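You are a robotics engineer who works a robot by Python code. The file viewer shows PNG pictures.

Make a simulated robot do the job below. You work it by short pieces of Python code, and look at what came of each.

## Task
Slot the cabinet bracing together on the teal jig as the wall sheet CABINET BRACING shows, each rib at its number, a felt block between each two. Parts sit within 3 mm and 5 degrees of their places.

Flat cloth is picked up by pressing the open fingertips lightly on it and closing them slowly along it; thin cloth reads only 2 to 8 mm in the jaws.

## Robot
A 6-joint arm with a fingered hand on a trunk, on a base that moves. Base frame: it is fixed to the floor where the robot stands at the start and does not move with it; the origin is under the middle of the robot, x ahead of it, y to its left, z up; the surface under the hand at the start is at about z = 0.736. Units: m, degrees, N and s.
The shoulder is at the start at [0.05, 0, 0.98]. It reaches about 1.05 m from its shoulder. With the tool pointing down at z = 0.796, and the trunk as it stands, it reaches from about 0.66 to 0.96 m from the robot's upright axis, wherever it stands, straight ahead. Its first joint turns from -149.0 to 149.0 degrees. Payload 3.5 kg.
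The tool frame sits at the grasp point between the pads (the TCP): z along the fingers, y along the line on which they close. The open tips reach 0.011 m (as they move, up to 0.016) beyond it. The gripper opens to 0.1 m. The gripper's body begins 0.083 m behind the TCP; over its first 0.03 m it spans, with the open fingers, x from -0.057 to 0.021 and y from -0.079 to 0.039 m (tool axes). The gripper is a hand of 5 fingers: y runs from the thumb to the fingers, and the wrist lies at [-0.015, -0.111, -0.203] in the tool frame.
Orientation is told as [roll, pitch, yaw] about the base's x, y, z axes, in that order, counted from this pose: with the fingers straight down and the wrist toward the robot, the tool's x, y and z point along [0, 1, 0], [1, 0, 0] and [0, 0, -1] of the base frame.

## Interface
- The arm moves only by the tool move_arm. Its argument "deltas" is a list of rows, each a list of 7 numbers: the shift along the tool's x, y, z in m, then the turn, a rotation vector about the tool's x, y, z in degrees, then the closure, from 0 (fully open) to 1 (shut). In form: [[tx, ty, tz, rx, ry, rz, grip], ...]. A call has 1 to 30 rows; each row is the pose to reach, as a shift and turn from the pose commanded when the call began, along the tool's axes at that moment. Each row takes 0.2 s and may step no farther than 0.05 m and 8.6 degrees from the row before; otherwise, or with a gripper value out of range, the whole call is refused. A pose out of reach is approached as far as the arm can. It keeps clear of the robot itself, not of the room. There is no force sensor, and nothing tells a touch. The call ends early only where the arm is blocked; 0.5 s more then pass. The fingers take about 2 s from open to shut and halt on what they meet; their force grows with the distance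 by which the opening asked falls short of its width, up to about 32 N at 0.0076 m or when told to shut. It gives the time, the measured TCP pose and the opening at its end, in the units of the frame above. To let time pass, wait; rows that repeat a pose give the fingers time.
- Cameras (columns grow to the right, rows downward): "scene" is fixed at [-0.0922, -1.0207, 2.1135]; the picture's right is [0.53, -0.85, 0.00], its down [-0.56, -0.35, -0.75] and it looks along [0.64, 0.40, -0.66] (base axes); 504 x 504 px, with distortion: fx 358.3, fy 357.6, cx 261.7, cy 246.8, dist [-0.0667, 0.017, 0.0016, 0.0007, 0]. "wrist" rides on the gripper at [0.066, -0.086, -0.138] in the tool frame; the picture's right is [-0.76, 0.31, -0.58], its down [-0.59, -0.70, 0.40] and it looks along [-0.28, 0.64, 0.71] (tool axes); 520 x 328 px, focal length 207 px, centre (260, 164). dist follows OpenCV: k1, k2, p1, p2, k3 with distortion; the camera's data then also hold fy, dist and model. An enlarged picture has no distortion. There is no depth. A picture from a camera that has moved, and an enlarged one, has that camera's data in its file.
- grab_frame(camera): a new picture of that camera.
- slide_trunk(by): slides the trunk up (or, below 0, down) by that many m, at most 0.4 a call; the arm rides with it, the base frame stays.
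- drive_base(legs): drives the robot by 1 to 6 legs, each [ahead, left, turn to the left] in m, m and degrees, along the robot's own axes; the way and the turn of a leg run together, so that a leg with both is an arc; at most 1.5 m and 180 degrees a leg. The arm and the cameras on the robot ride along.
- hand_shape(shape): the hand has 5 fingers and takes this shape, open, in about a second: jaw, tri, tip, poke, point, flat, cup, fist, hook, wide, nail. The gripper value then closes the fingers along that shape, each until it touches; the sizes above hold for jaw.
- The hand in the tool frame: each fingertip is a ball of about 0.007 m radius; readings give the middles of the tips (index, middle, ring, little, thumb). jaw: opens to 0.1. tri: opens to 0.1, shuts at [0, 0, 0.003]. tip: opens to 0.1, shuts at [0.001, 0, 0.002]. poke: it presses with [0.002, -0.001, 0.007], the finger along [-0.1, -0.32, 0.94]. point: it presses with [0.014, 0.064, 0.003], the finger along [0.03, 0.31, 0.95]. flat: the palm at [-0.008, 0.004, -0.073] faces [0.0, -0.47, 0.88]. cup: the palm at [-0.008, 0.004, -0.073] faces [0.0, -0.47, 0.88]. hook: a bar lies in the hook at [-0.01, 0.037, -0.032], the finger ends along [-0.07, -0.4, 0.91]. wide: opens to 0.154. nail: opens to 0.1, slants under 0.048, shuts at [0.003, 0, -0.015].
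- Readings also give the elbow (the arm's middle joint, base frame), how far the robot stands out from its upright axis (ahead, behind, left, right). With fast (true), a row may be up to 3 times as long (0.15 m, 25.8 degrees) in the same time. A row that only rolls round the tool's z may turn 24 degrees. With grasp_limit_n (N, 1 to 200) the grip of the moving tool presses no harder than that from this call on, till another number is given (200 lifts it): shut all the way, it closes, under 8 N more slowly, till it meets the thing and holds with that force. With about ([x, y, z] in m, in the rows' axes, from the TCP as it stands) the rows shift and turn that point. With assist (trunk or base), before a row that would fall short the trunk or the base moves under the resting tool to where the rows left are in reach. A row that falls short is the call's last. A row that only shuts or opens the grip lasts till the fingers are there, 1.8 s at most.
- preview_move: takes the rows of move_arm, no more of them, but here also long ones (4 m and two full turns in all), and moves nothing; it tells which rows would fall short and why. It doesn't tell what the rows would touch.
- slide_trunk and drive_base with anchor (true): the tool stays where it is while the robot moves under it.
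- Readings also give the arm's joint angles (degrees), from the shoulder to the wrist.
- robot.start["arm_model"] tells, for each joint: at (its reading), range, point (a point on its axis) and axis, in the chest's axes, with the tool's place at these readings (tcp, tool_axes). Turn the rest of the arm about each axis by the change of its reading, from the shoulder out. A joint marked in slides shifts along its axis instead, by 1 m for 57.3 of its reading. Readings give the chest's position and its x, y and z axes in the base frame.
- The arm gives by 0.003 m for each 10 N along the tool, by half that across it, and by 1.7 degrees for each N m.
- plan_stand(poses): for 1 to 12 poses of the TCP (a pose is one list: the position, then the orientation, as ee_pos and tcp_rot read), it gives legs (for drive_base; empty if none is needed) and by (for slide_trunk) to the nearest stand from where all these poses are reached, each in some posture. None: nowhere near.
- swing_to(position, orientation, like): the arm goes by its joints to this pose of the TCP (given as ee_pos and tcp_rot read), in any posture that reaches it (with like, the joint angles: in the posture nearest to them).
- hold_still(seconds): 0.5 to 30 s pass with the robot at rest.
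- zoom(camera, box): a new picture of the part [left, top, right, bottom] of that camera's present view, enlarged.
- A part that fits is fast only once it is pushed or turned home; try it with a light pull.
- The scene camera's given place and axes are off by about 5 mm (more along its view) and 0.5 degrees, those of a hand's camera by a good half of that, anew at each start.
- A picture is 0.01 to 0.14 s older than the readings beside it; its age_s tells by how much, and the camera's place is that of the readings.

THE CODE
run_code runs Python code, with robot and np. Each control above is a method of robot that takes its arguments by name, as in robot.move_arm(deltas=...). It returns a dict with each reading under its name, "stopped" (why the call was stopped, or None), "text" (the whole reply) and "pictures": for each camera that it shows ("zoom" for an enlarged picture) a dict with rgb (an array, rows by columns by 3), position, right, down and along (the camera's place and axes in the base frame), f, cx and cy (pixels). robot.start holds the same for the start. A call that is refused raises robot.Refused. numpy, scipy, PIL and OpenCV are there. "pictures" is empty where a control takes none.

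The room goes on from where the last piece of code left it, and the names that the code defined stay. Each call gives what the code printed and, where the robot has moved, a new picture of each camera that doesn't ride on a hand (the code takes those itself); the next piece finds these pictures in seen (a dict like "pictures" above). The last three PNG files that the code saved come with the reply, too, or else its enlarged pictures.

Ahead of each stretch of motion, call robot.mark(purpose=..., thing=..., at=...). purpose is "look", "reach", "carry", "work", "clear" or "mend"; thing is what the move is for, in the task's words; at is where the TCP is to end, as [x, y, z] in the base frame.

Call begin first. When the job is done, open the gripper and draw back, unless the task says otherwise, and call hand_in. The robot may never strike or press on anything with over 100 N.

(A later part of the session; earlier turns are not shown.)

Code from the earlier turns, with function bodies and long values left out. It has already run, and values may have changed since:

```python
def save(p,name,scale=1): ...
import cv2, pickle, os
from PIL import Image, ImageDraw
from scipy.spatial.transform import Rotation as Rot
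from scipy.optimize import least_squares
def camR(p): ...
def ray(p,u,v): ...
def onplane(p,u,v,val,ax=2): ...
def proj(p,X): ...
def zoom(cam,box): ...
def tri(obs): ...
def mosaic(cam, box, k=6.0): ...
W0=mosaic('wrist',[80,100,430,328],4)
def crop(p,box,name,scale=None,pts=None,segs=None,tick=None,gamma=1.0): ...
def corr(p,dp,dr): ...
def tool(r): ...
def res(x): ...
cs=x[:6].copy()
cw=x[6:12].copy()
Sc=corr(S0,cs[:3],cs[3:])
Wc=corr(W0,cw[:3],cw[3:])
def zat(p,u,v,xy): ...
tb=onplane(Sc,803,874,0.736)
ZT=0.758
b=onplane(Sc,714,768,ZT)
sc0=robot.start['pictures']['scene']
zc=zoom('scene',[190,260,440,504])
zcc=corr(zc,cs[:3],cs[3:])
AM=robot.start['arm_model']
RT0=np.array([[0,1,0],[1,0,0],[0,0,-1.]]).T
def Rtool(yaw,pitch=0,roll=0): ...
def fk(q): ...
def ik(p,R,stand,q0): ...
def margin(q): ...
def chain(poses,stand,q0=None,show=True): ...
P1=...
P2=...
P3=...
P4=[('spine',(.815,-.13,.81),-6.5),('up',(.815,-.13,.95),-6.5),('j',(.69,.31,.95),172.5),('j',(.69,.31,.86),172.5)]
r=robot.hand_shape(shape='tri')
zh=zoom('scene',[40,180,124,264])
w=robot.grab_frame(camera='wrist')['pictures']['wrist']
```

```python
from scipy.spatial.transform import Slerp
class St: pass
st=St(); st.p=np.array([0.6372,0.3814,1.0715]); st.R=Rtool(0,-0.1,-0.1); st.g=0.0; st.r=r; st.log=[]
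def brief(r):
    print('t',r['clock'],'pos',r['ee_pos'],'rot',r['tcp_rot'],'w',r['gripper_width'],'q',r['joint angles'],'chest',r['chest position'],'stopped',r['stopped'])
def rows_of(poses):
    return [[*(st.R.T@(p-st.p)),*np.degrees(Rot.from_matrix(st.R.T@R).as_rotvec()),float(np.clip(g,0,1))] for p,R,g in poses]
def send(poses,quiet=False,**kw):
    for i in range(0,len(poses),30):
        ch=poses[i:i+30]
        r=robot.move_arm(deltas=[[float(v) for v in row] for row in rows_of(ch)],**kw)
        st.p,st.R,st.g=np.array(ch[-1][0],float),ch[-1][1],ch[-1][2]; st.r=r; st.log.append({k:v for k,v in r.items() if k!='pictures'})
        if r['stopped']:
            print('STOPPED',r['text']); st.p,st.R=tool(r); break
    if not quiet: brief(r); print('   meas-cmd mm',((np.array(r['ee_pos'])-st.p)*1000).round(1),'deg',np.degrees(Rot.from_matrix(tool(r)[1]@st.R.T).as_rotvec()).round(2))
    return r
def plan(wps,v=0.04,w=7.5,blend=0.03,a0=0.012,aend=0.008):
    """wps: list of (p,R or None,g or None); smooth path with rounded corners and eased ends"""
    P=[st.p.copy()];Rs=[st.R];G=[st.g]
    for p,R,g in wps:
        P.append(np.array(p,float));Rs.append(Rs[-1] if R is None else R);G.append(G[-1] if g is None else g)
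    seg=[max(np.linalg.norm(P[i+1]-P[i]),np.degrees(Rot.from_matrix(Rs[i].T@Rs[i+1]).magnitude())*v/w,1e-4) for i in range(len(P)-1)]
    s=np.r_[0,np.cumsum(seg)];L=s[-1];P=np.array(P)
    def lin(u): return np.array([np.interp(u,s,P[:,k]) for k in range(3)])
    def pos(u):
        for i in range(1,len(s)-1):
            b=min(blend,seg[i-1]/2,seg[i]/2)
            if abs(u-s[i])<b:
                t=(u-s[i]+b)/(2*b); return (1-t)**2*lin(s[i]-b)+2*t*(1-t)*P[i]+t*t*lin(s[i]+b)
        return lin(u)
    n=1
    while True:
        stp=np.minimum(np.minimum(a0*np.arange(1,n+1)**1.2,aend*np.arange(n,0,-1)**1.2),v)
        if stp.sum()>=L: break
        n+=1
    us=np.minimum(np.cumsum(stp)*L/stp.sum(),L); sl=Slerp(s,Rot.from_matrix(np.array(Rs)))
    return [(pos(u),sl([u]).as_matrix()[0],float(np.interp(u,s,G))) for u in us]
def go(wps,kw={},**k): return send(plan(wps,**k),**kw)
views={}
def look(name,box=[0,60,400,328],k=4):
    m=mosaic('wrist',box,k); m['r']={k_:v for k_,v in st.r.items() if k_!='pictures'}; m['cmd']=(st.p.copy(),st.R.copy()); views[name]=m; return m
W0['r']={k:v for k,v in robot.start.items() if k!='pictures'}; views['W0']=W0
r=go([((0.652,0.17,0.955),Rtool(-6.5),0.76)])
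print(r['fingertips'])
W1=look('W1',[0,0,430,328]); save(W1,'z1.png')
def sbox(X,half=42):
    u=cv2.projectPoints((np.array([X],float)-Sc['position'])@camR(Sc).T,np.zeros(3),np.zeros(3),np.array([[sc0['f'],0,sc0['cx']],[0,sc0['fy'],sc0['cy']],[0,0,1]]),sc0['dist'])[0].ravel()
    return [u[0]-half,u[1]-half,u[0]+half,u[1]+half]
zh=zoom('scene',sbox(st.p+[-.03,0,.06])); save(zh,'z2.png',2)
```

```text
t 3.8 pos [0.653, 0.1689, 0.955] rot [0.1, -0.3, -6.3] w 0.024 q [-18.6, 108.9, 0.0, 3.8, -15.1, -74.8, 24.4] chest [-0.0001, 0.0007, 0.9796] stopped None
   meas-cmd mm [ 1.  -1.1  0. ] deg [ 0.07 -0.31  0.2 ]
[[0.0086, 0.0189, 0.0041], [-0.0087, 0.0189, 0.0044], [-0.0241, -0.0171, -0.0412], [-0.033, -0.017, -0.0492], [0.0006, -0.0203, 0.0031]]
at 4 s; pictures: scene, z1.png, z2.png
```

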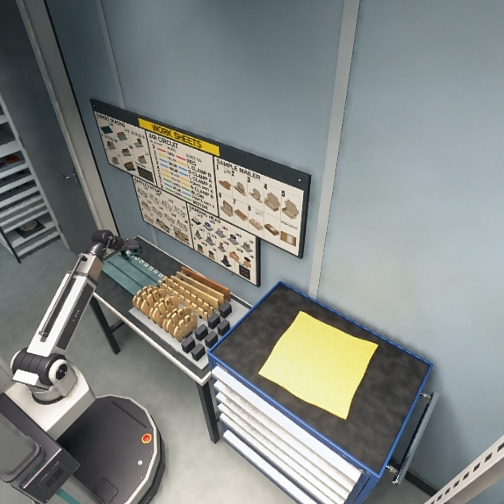

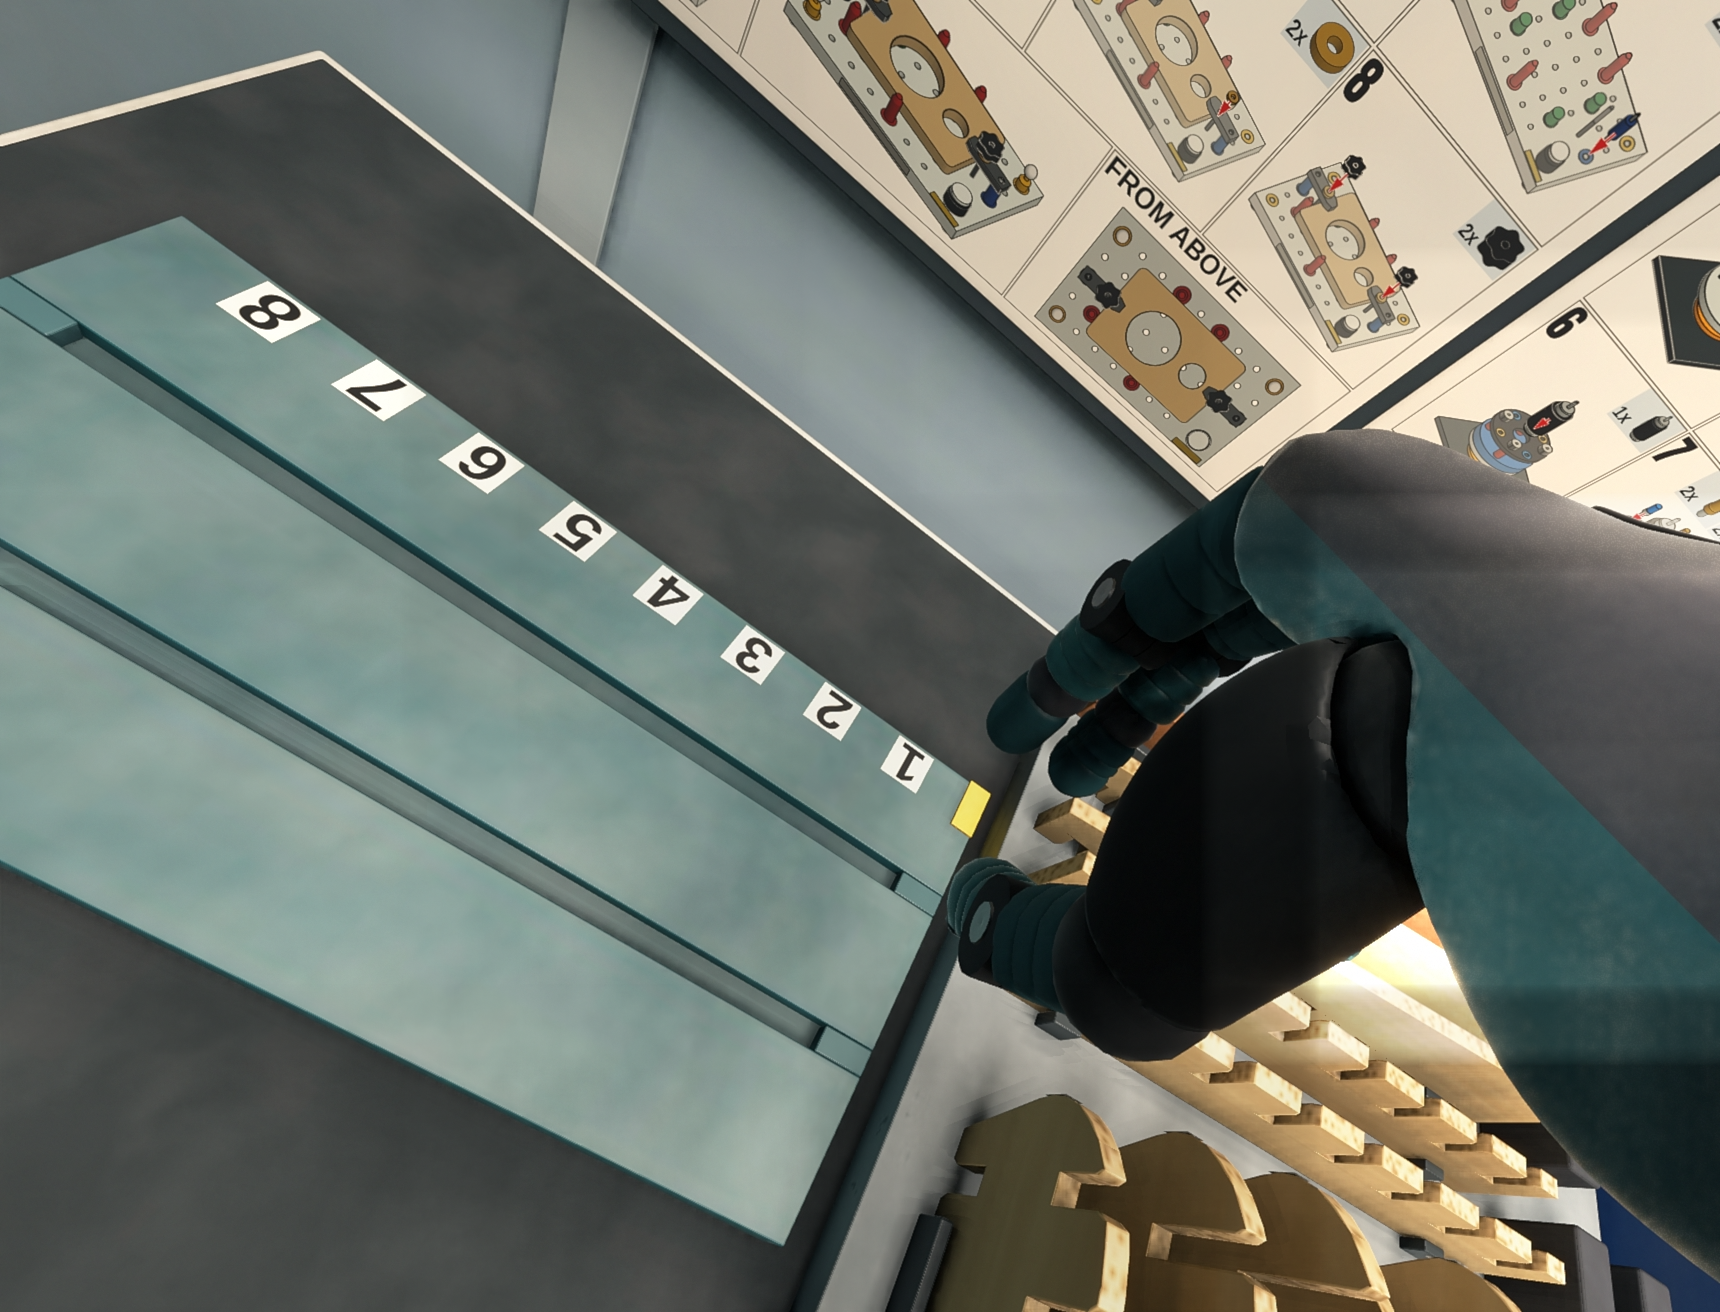

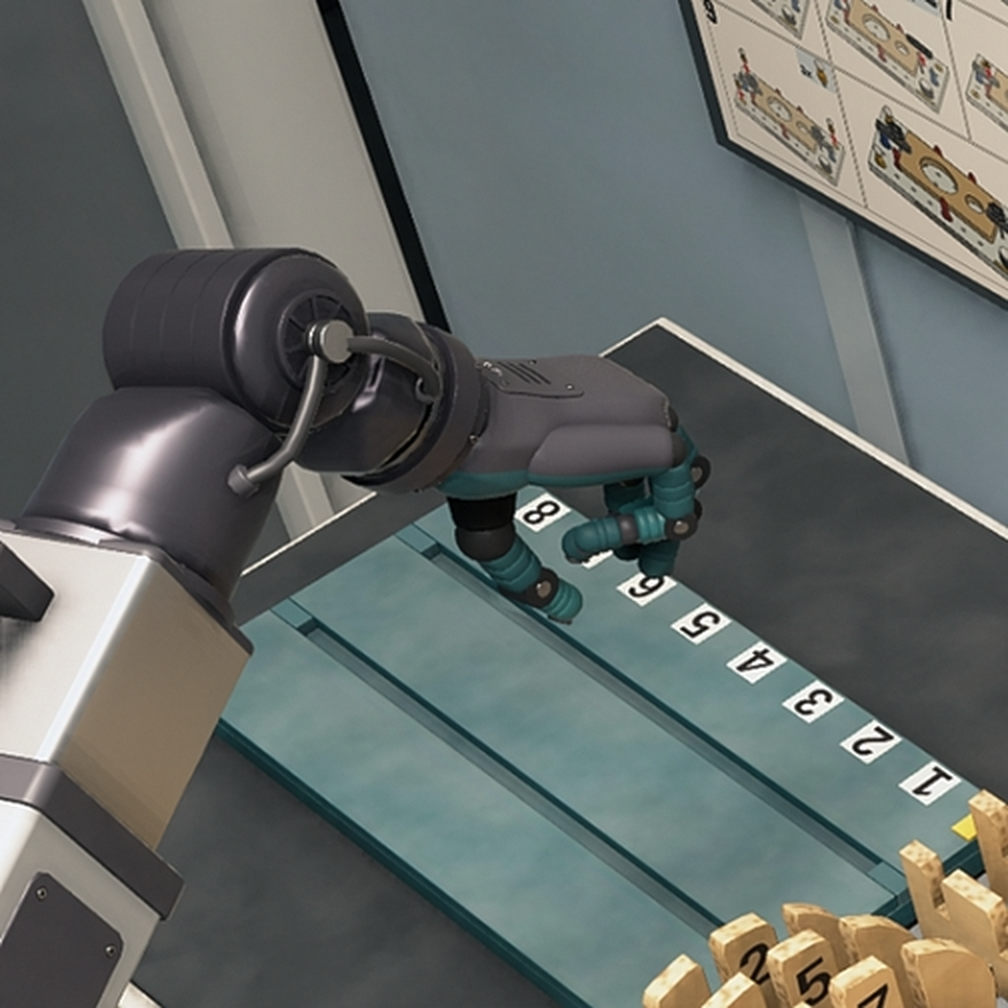

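```python
def totool(p,r):
    P,R=tool(r); q=dict(p); q['position']=R.T@(np.array(p['position'])-P)
    for k in('right','down','along'): q[k]=R.T@np.array(p[k])
    return q
Wt=totool(corr(W1,cw[:3],cw[3:]),W1['r']); Zt=totool(corr(zh,cs[:3],cs[3:]),W1['r'])
print(totool(W1,W1['r'])['position'],camR(totool(W1,W1['r'])))
print('tips proj',proj(Wt,np.array(W1['r']['fingertips'])),proj(Zt,np.array(W1['r']['fingertips']))*2)
print('thumb IP',onplane(Wt,982,921,0.0095,0),onplane(Zt,545/2,589/2,-0.0095,0))
print('thumb MCP',onplane(Wt,1140,970,0.0,0),onplane(Zt,485/2,540/2,0,0))
print('index PIP',onplane(Wt,1104,592,0.018,0),'DIP',onplane(Wt,1058,686,0.009,0),'tip',onplane(Wt,1015,725,0.0086,0))
print('middle PIP',onplane(Zt,701/2,470/2,-0.018,0),'little PIP',onplane(Zt,682/2,526/2,-0.05,0))
crop(W1,[900,450,1350,1080],'z1.png',gamma=.45,pts=proj(Wt,np.array(W1['r']['fingertips'])))
crop(zh,[200,190,390,330],'z2.png',gamma=.6,pts=proj(Zt,np.array(W1['r']['fingertips'])))
crop(W1,[760,760,1020,1120],'z3.png',gamma=.7)
```

```text
[ 0.0648 -0.0871 -0.1382] [[-0.7575  0.3097 -0.5746]
 [-0.5889 -0.7041  0.3968]
 [-0.2817  0.639   0.7158]]
tips proj [[1023.1844  713.7061]
 [1080.9559  757.7074]
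 [1257.8475  896.1434]
 [1334.0523  914.4491]
 [ 991.365   888.8762]] [[634.389  545.0251]
 [660.6355 562.8511]
 [583.9911 543.7124]
 [593.056  538.007 ]
 [566.9756 602.7279]]
thumb IP [ 0.0095 -0.0357 -0.0173] [-0.0095 -0.0318 -0.0189]
thumb MCP [ 0.     -0.043  -0.0477] [ 0.     -0.0441 -0.0493]
index PIP [ 0.018   0.0258 -0.0324] DIP [ 0.009   0.0205 -0.0087] tip [0.0086 0.0164 0.0059]
middle PIP [-0.018   0.0432 -0.0349] little PIP [-0.05    0.0118 -0.0443]
at 4 s; pictures: z1.png, z2.png, z3.png
```

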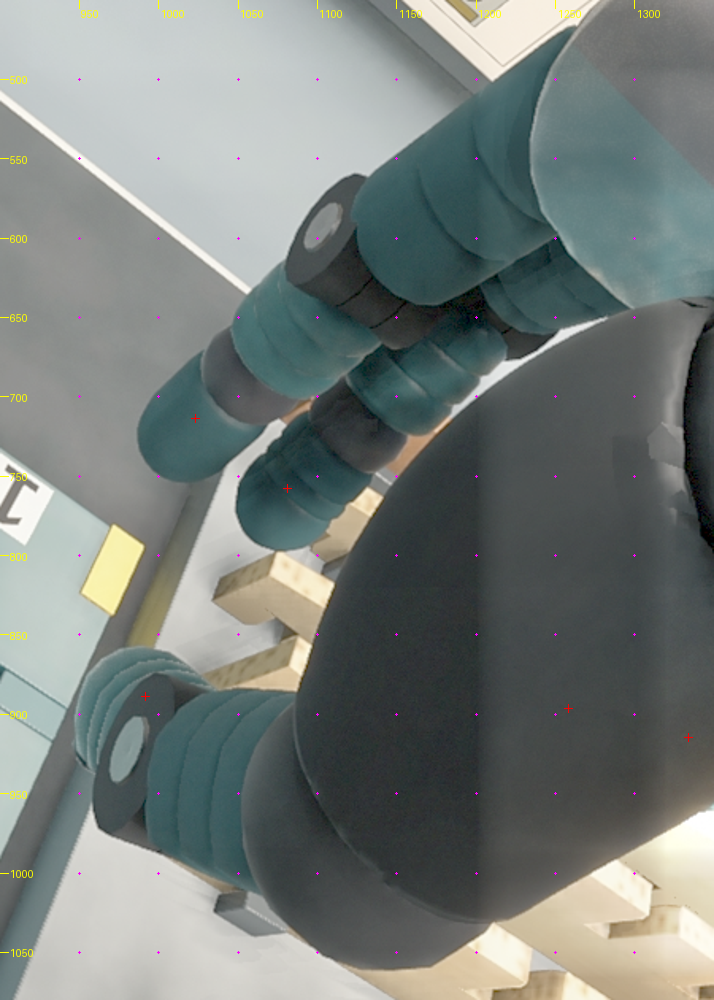

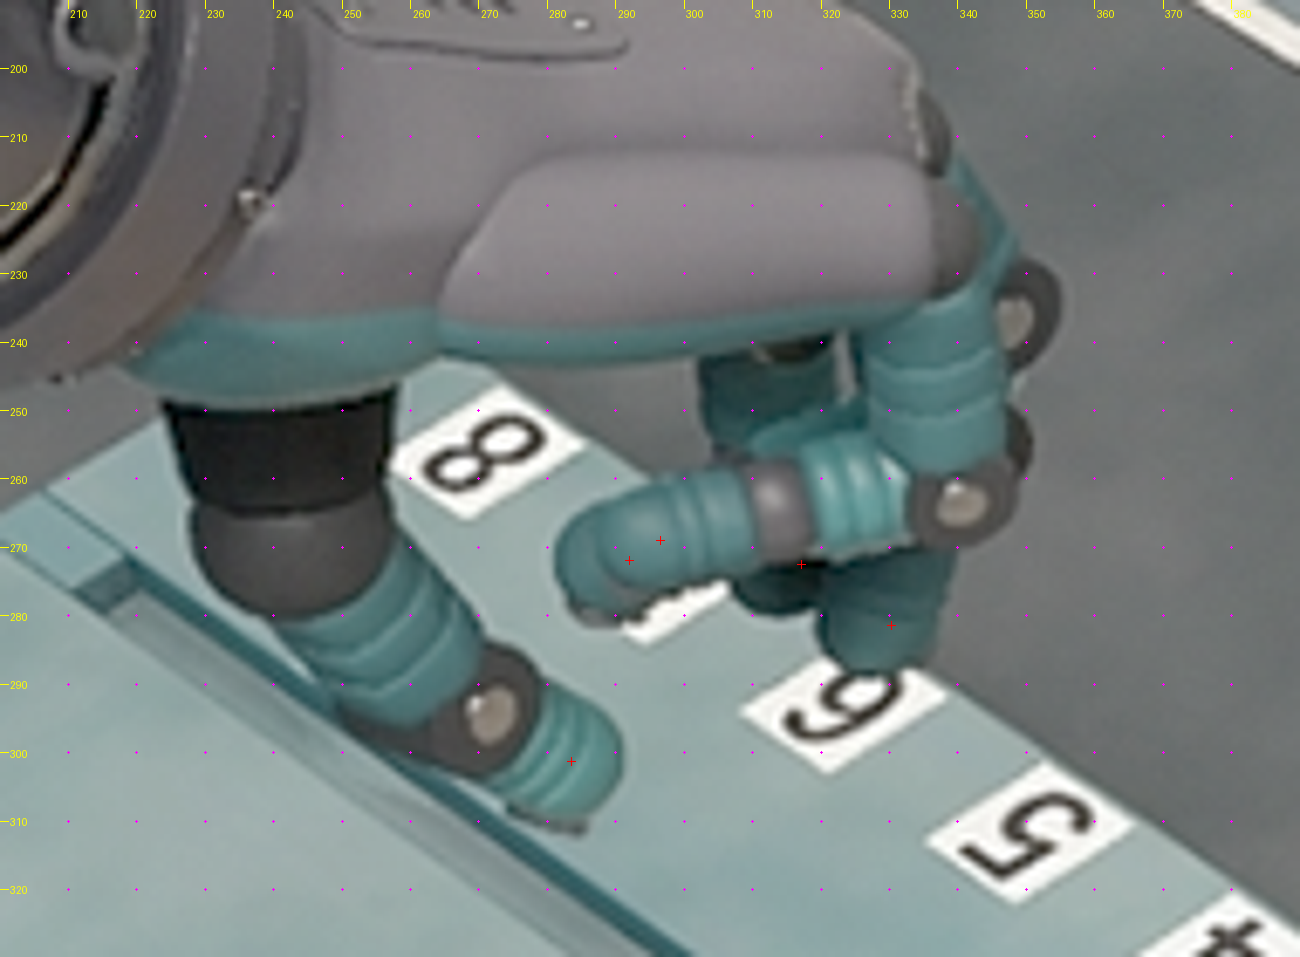

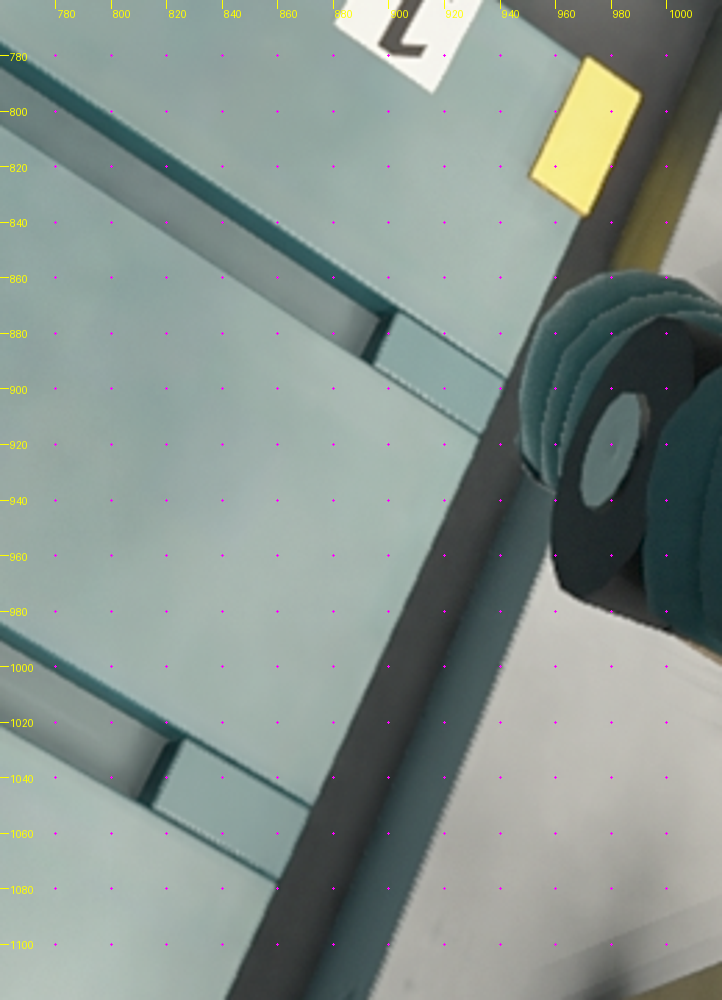

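```python
for v in (W0,W1): 
    q=totool(v,v['r']); print(q['position'],camR(q).ravel())
W1c=corr(W1,cw[:3],cw[3:])
pp={'B':((349,143),(391,232),(182,216)),'l8':((365,167),(434,293),(268,311)),'l3':((500,262),(696,516),(752,654))}
for n,(a,b,c) in pp.items(): print(n,tri([(Wc,*b),(W1c,*c)]),tri([(Sc,*a),(Wc,*b),(W1c,*c)]))
zJ=0.762
def Rz(d): return Rot.from_euler('z',d,degrees=True).as_matrix()
Q={n:onplane(W1c,*uv,zJ) for n,uv in dict(B=(182,216),D=(783,1246),C=(992,793),g1a=(826.5,1026),g1b=(815,1050),g2a=(903,873),g2b=(894.5,891),g2c=(78,324),g2d=(48,336),l8a=(216,302),l8b=(262,281),l8c=(320,321),l8d=(274,343),l1a=(880,768),l1b=(898,735),l1c=(934,760),l1d=(916,793)).items()}
d=Q['B']-Q['C']; yaw=np.degrees(np.arctan2(d[1],d[0]))-90; c=(Q['B']+Q['D'])/2; print(yaw,c)
for n in Q: print(n,(Rz(yaw).T@(Q[n]-c)*1000).round(1))
# rail 1 outline on its near face
def onface(p,u,v,X0,n):
    d=ray(p,u,v);o=np.array(p['position']);return o+d*((X0-o)@n)/(d@n)
Rr=Rz(-6.3);X0=np.array([0.6807,0.0683,0.819])
for uv in [(838.5,761.5),(904.5,762.5),(917.5,775),(919.5,779),(891,776),(902,785.5),(935,786),(968,815),(970,818),(939,814),(949,822),(983,825),(1031,862),(1077,897)]:
    print(uv,(Rr.T@(onface(Wc,*uv,X0,Rr[:,0])-X0)*1000).round(1))
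crop(W1,[1180,1000,1600,1312],'z1.png')
crop(W1,[880,1070,1400,1312],'z2.png',gamma=.7)
```

```text
[ 0.065  -0.0861 -0.1391] [-0.7572  0.308  -0.576  -0.5889 -0.7034  0.3981 -0.2825  0.6406  0.714 ]
[ 0.0648 -0.0871 -0.1382] [-0.7575  0.3097 -0.5746 -0.5889 -0.7041  0.3968 -0.2817  0.639   0.7158]
B (array([0.8064, 0.4637, 0.7613]), array([0.0007, 0.0007])) (array([0.8048, 0.4632, 0.7643]), array([0.0009, 0.0007, 0.0015]))
l8 (array([0.7899, 0.4242, 0.761 ]), array([0.0005, 0.0005])) (array([0.7887, 0.4239, 0.7635]), array([0.0008, 0.0005, 0.0012]))
l3 (array([0.7619, 0.2169, 0.7637]), array([0.0006, 0.0006])) (array([0.7615, 0.2172, 0.7646]), array([0.0001, 0.0006, 0.0007]))
-6.894132572854517 [0.688  0.2885 0.762 ]
B [ 95.4 187.5   0. ]
D [ -95.4 -187.5    0. ]
C [  95.4 -190.3    0. ]
g1a [ -30.4 -167.1    0. ]
g1b [ -39.4 -167.2    0. ]
g2a [  36.9 -167.6    0. ]
g2b [  28.1 -167.7    0. ]
g2c [ 39.6 166.9   0. ]
g2d [ 30.7 167.    0. ]
l8a [ 74.6 156.2   0. ]
l8b [ 92.6 156.4   0. ]
l8c [ 93.  135.2   0. ]
l8d [ 74.4 135.5   0. ]
l1a [  72.1 -136.1    0. ]
l1b [  91.4 -135.8    0. ]
l1c [  91.7 -156.7    0. ]
l1d [  72.1 -156.3    0. ]
(838.5, 761.5) [  0.   -3.2 -58.1]
(904.5, 762.5) [0.  0.1 0.2]
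(917.5, 775) [ -0.  -13.4  -2.1]
(919.5, 779) [  0.  -17.9  -4.6]
(891, 776) [  0.  -16.8 -26.2]
(902, 785.5) [  0.  -27.5 -27.1]
(935, 786) [  0.  -24.8   1. ]
(968, 815) [  0.  -56.9  -2. ]
(970, 818) [ -0.  -60.5  -3.5]
(939, 814) [ -0.  -59.8 -26.4]
(949, 822) [  0.  -69.  -26.6]
(983, 825) [ -0.  -67.7   0.1]
(1031, 862) [  -0.  -109.4    1.4]
(1077, 897) [  -0.  -150.     3.2]
at 4 s; pictures: z1.png, z2.png
```

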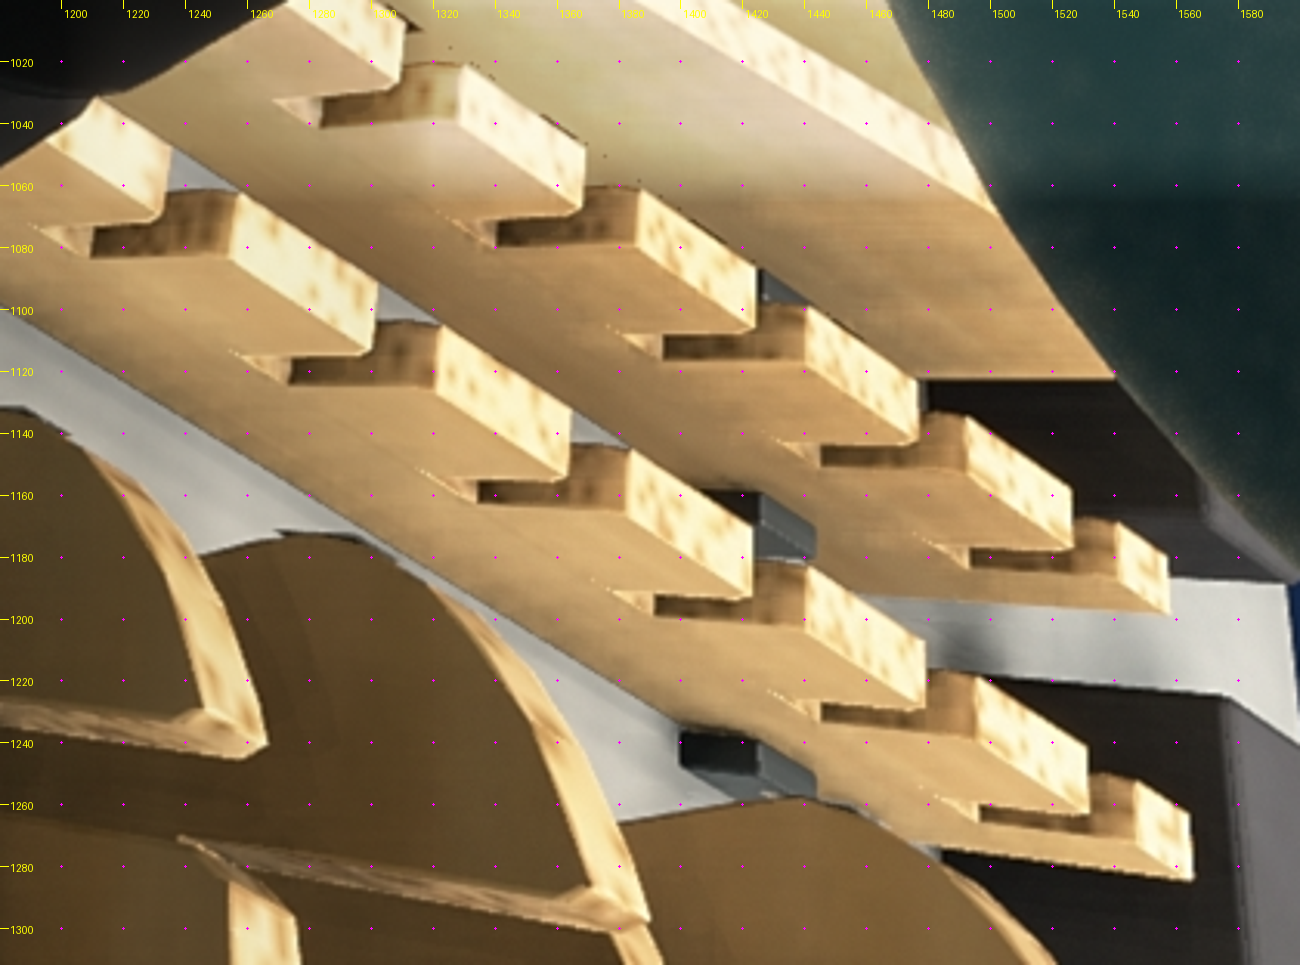

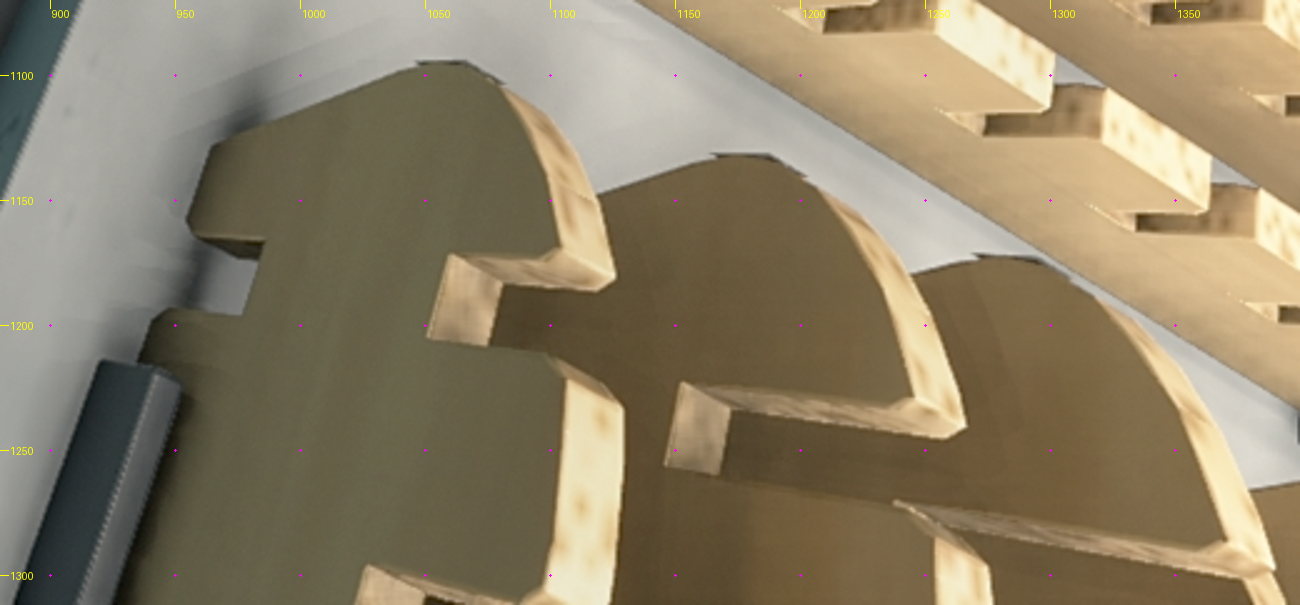

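```python
def rectify(p,X0,eu,ev,ur,vr,name=None,res=0.00015,grid=0.01,gamma=1,segs=None):
    us=np.arange(ur[0],ur[1],res);vs=np.arange(vr[1],vr[0],-res)
    X=np.array(X0)+us[None,:,None]*np.array(eu)+vs[:,None,None]*np.array(ev)
    uv=proj(p,X.reshape(-1,3)).reshape(len(vs),len(us),2).astype(np.float32)-0.5
    im=cv2.remap(p['rgb'],uv[...,0],uv[...,1],cv2.INTER_CUBIC)
    if gamma!=1: im=(255*(im/255.)**gamma).astype(np.uint8)
    raw=im.copy(); im=Image.fromarray(im);d=ImageDraw.Draw(im)
    if grid:
      for u in np.arange(np.ceil(ur[0]/grid),ur[1]/grid)*grid:
        x=(u-ur[0])/res; d.text((x+2,2),'%d'%round(u*1000),fill=(255,255,0))
        for v in np.arange(np.ceil(vr[0]/grid),vr[1]/grid)*grid:
            y=(vr[1]-v)/res; d.ellipse([x-1,y-1,x+1,y+1],fill=(255,0,255))
      for v in np.arange(np.ceil(vr[0]/grid),vr[1]/grid)*grid: d.text((2,(vr[1]-v)/res-5),'%d'%round(v*1000),fill=(255,255,0))
    if segs is not None:
        d.line([((u-ur[0])/res,(vr[1]-v)/res) for u,v in list(segs)+[segs[0]]],fill=(255,0,0))
    if name: im.save(name)
    return im
Rt=Rz(-6.2); ZT=0.763
f4=onplane(Sc,673,703,ZT);f4b=onplane(Sc,773,611,ZT);c4=(f4+f4b)/2;print(c4,np.linalg.norm(f4-f4b))
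ims=[]
for k,n in [(0,4),(1,6),(3,8),(5,7)]:
    ims.append(rectify(Sc,c4+Rt[:,1]*0.042*k,Rt[:,0],[0,0,1],(-.08,.08),(-.005,.135),res=.00025))
im=Image.new('RGB',(1280,1120))
for i,a in enumerate(ims): im.paste(a,(640*(i%2),560*(i//2)))
im.save('z1.png')
ims=[rectify(Sc,np.array(X)*[1,1,0]+[0,0,ZT],-Rt[:,1],[0,0,1],(-.345,.01),(-.005,.095),res=.00025) for X in [(0.7187,-0.2743,0),(0.7939,-0.2829,0),(0.6438,-0.2659,0)]]
im=Image.new('RGB',(1420,1200))
for i,a in enumerate(ims): im.paste(a,(0,400*i))
im.save('z2.png')
```

```text
[ 0.5396 -0.2394  0.763 ] 0.10466241827760407
at 4 s; pictures: z1.png, z2.png
```

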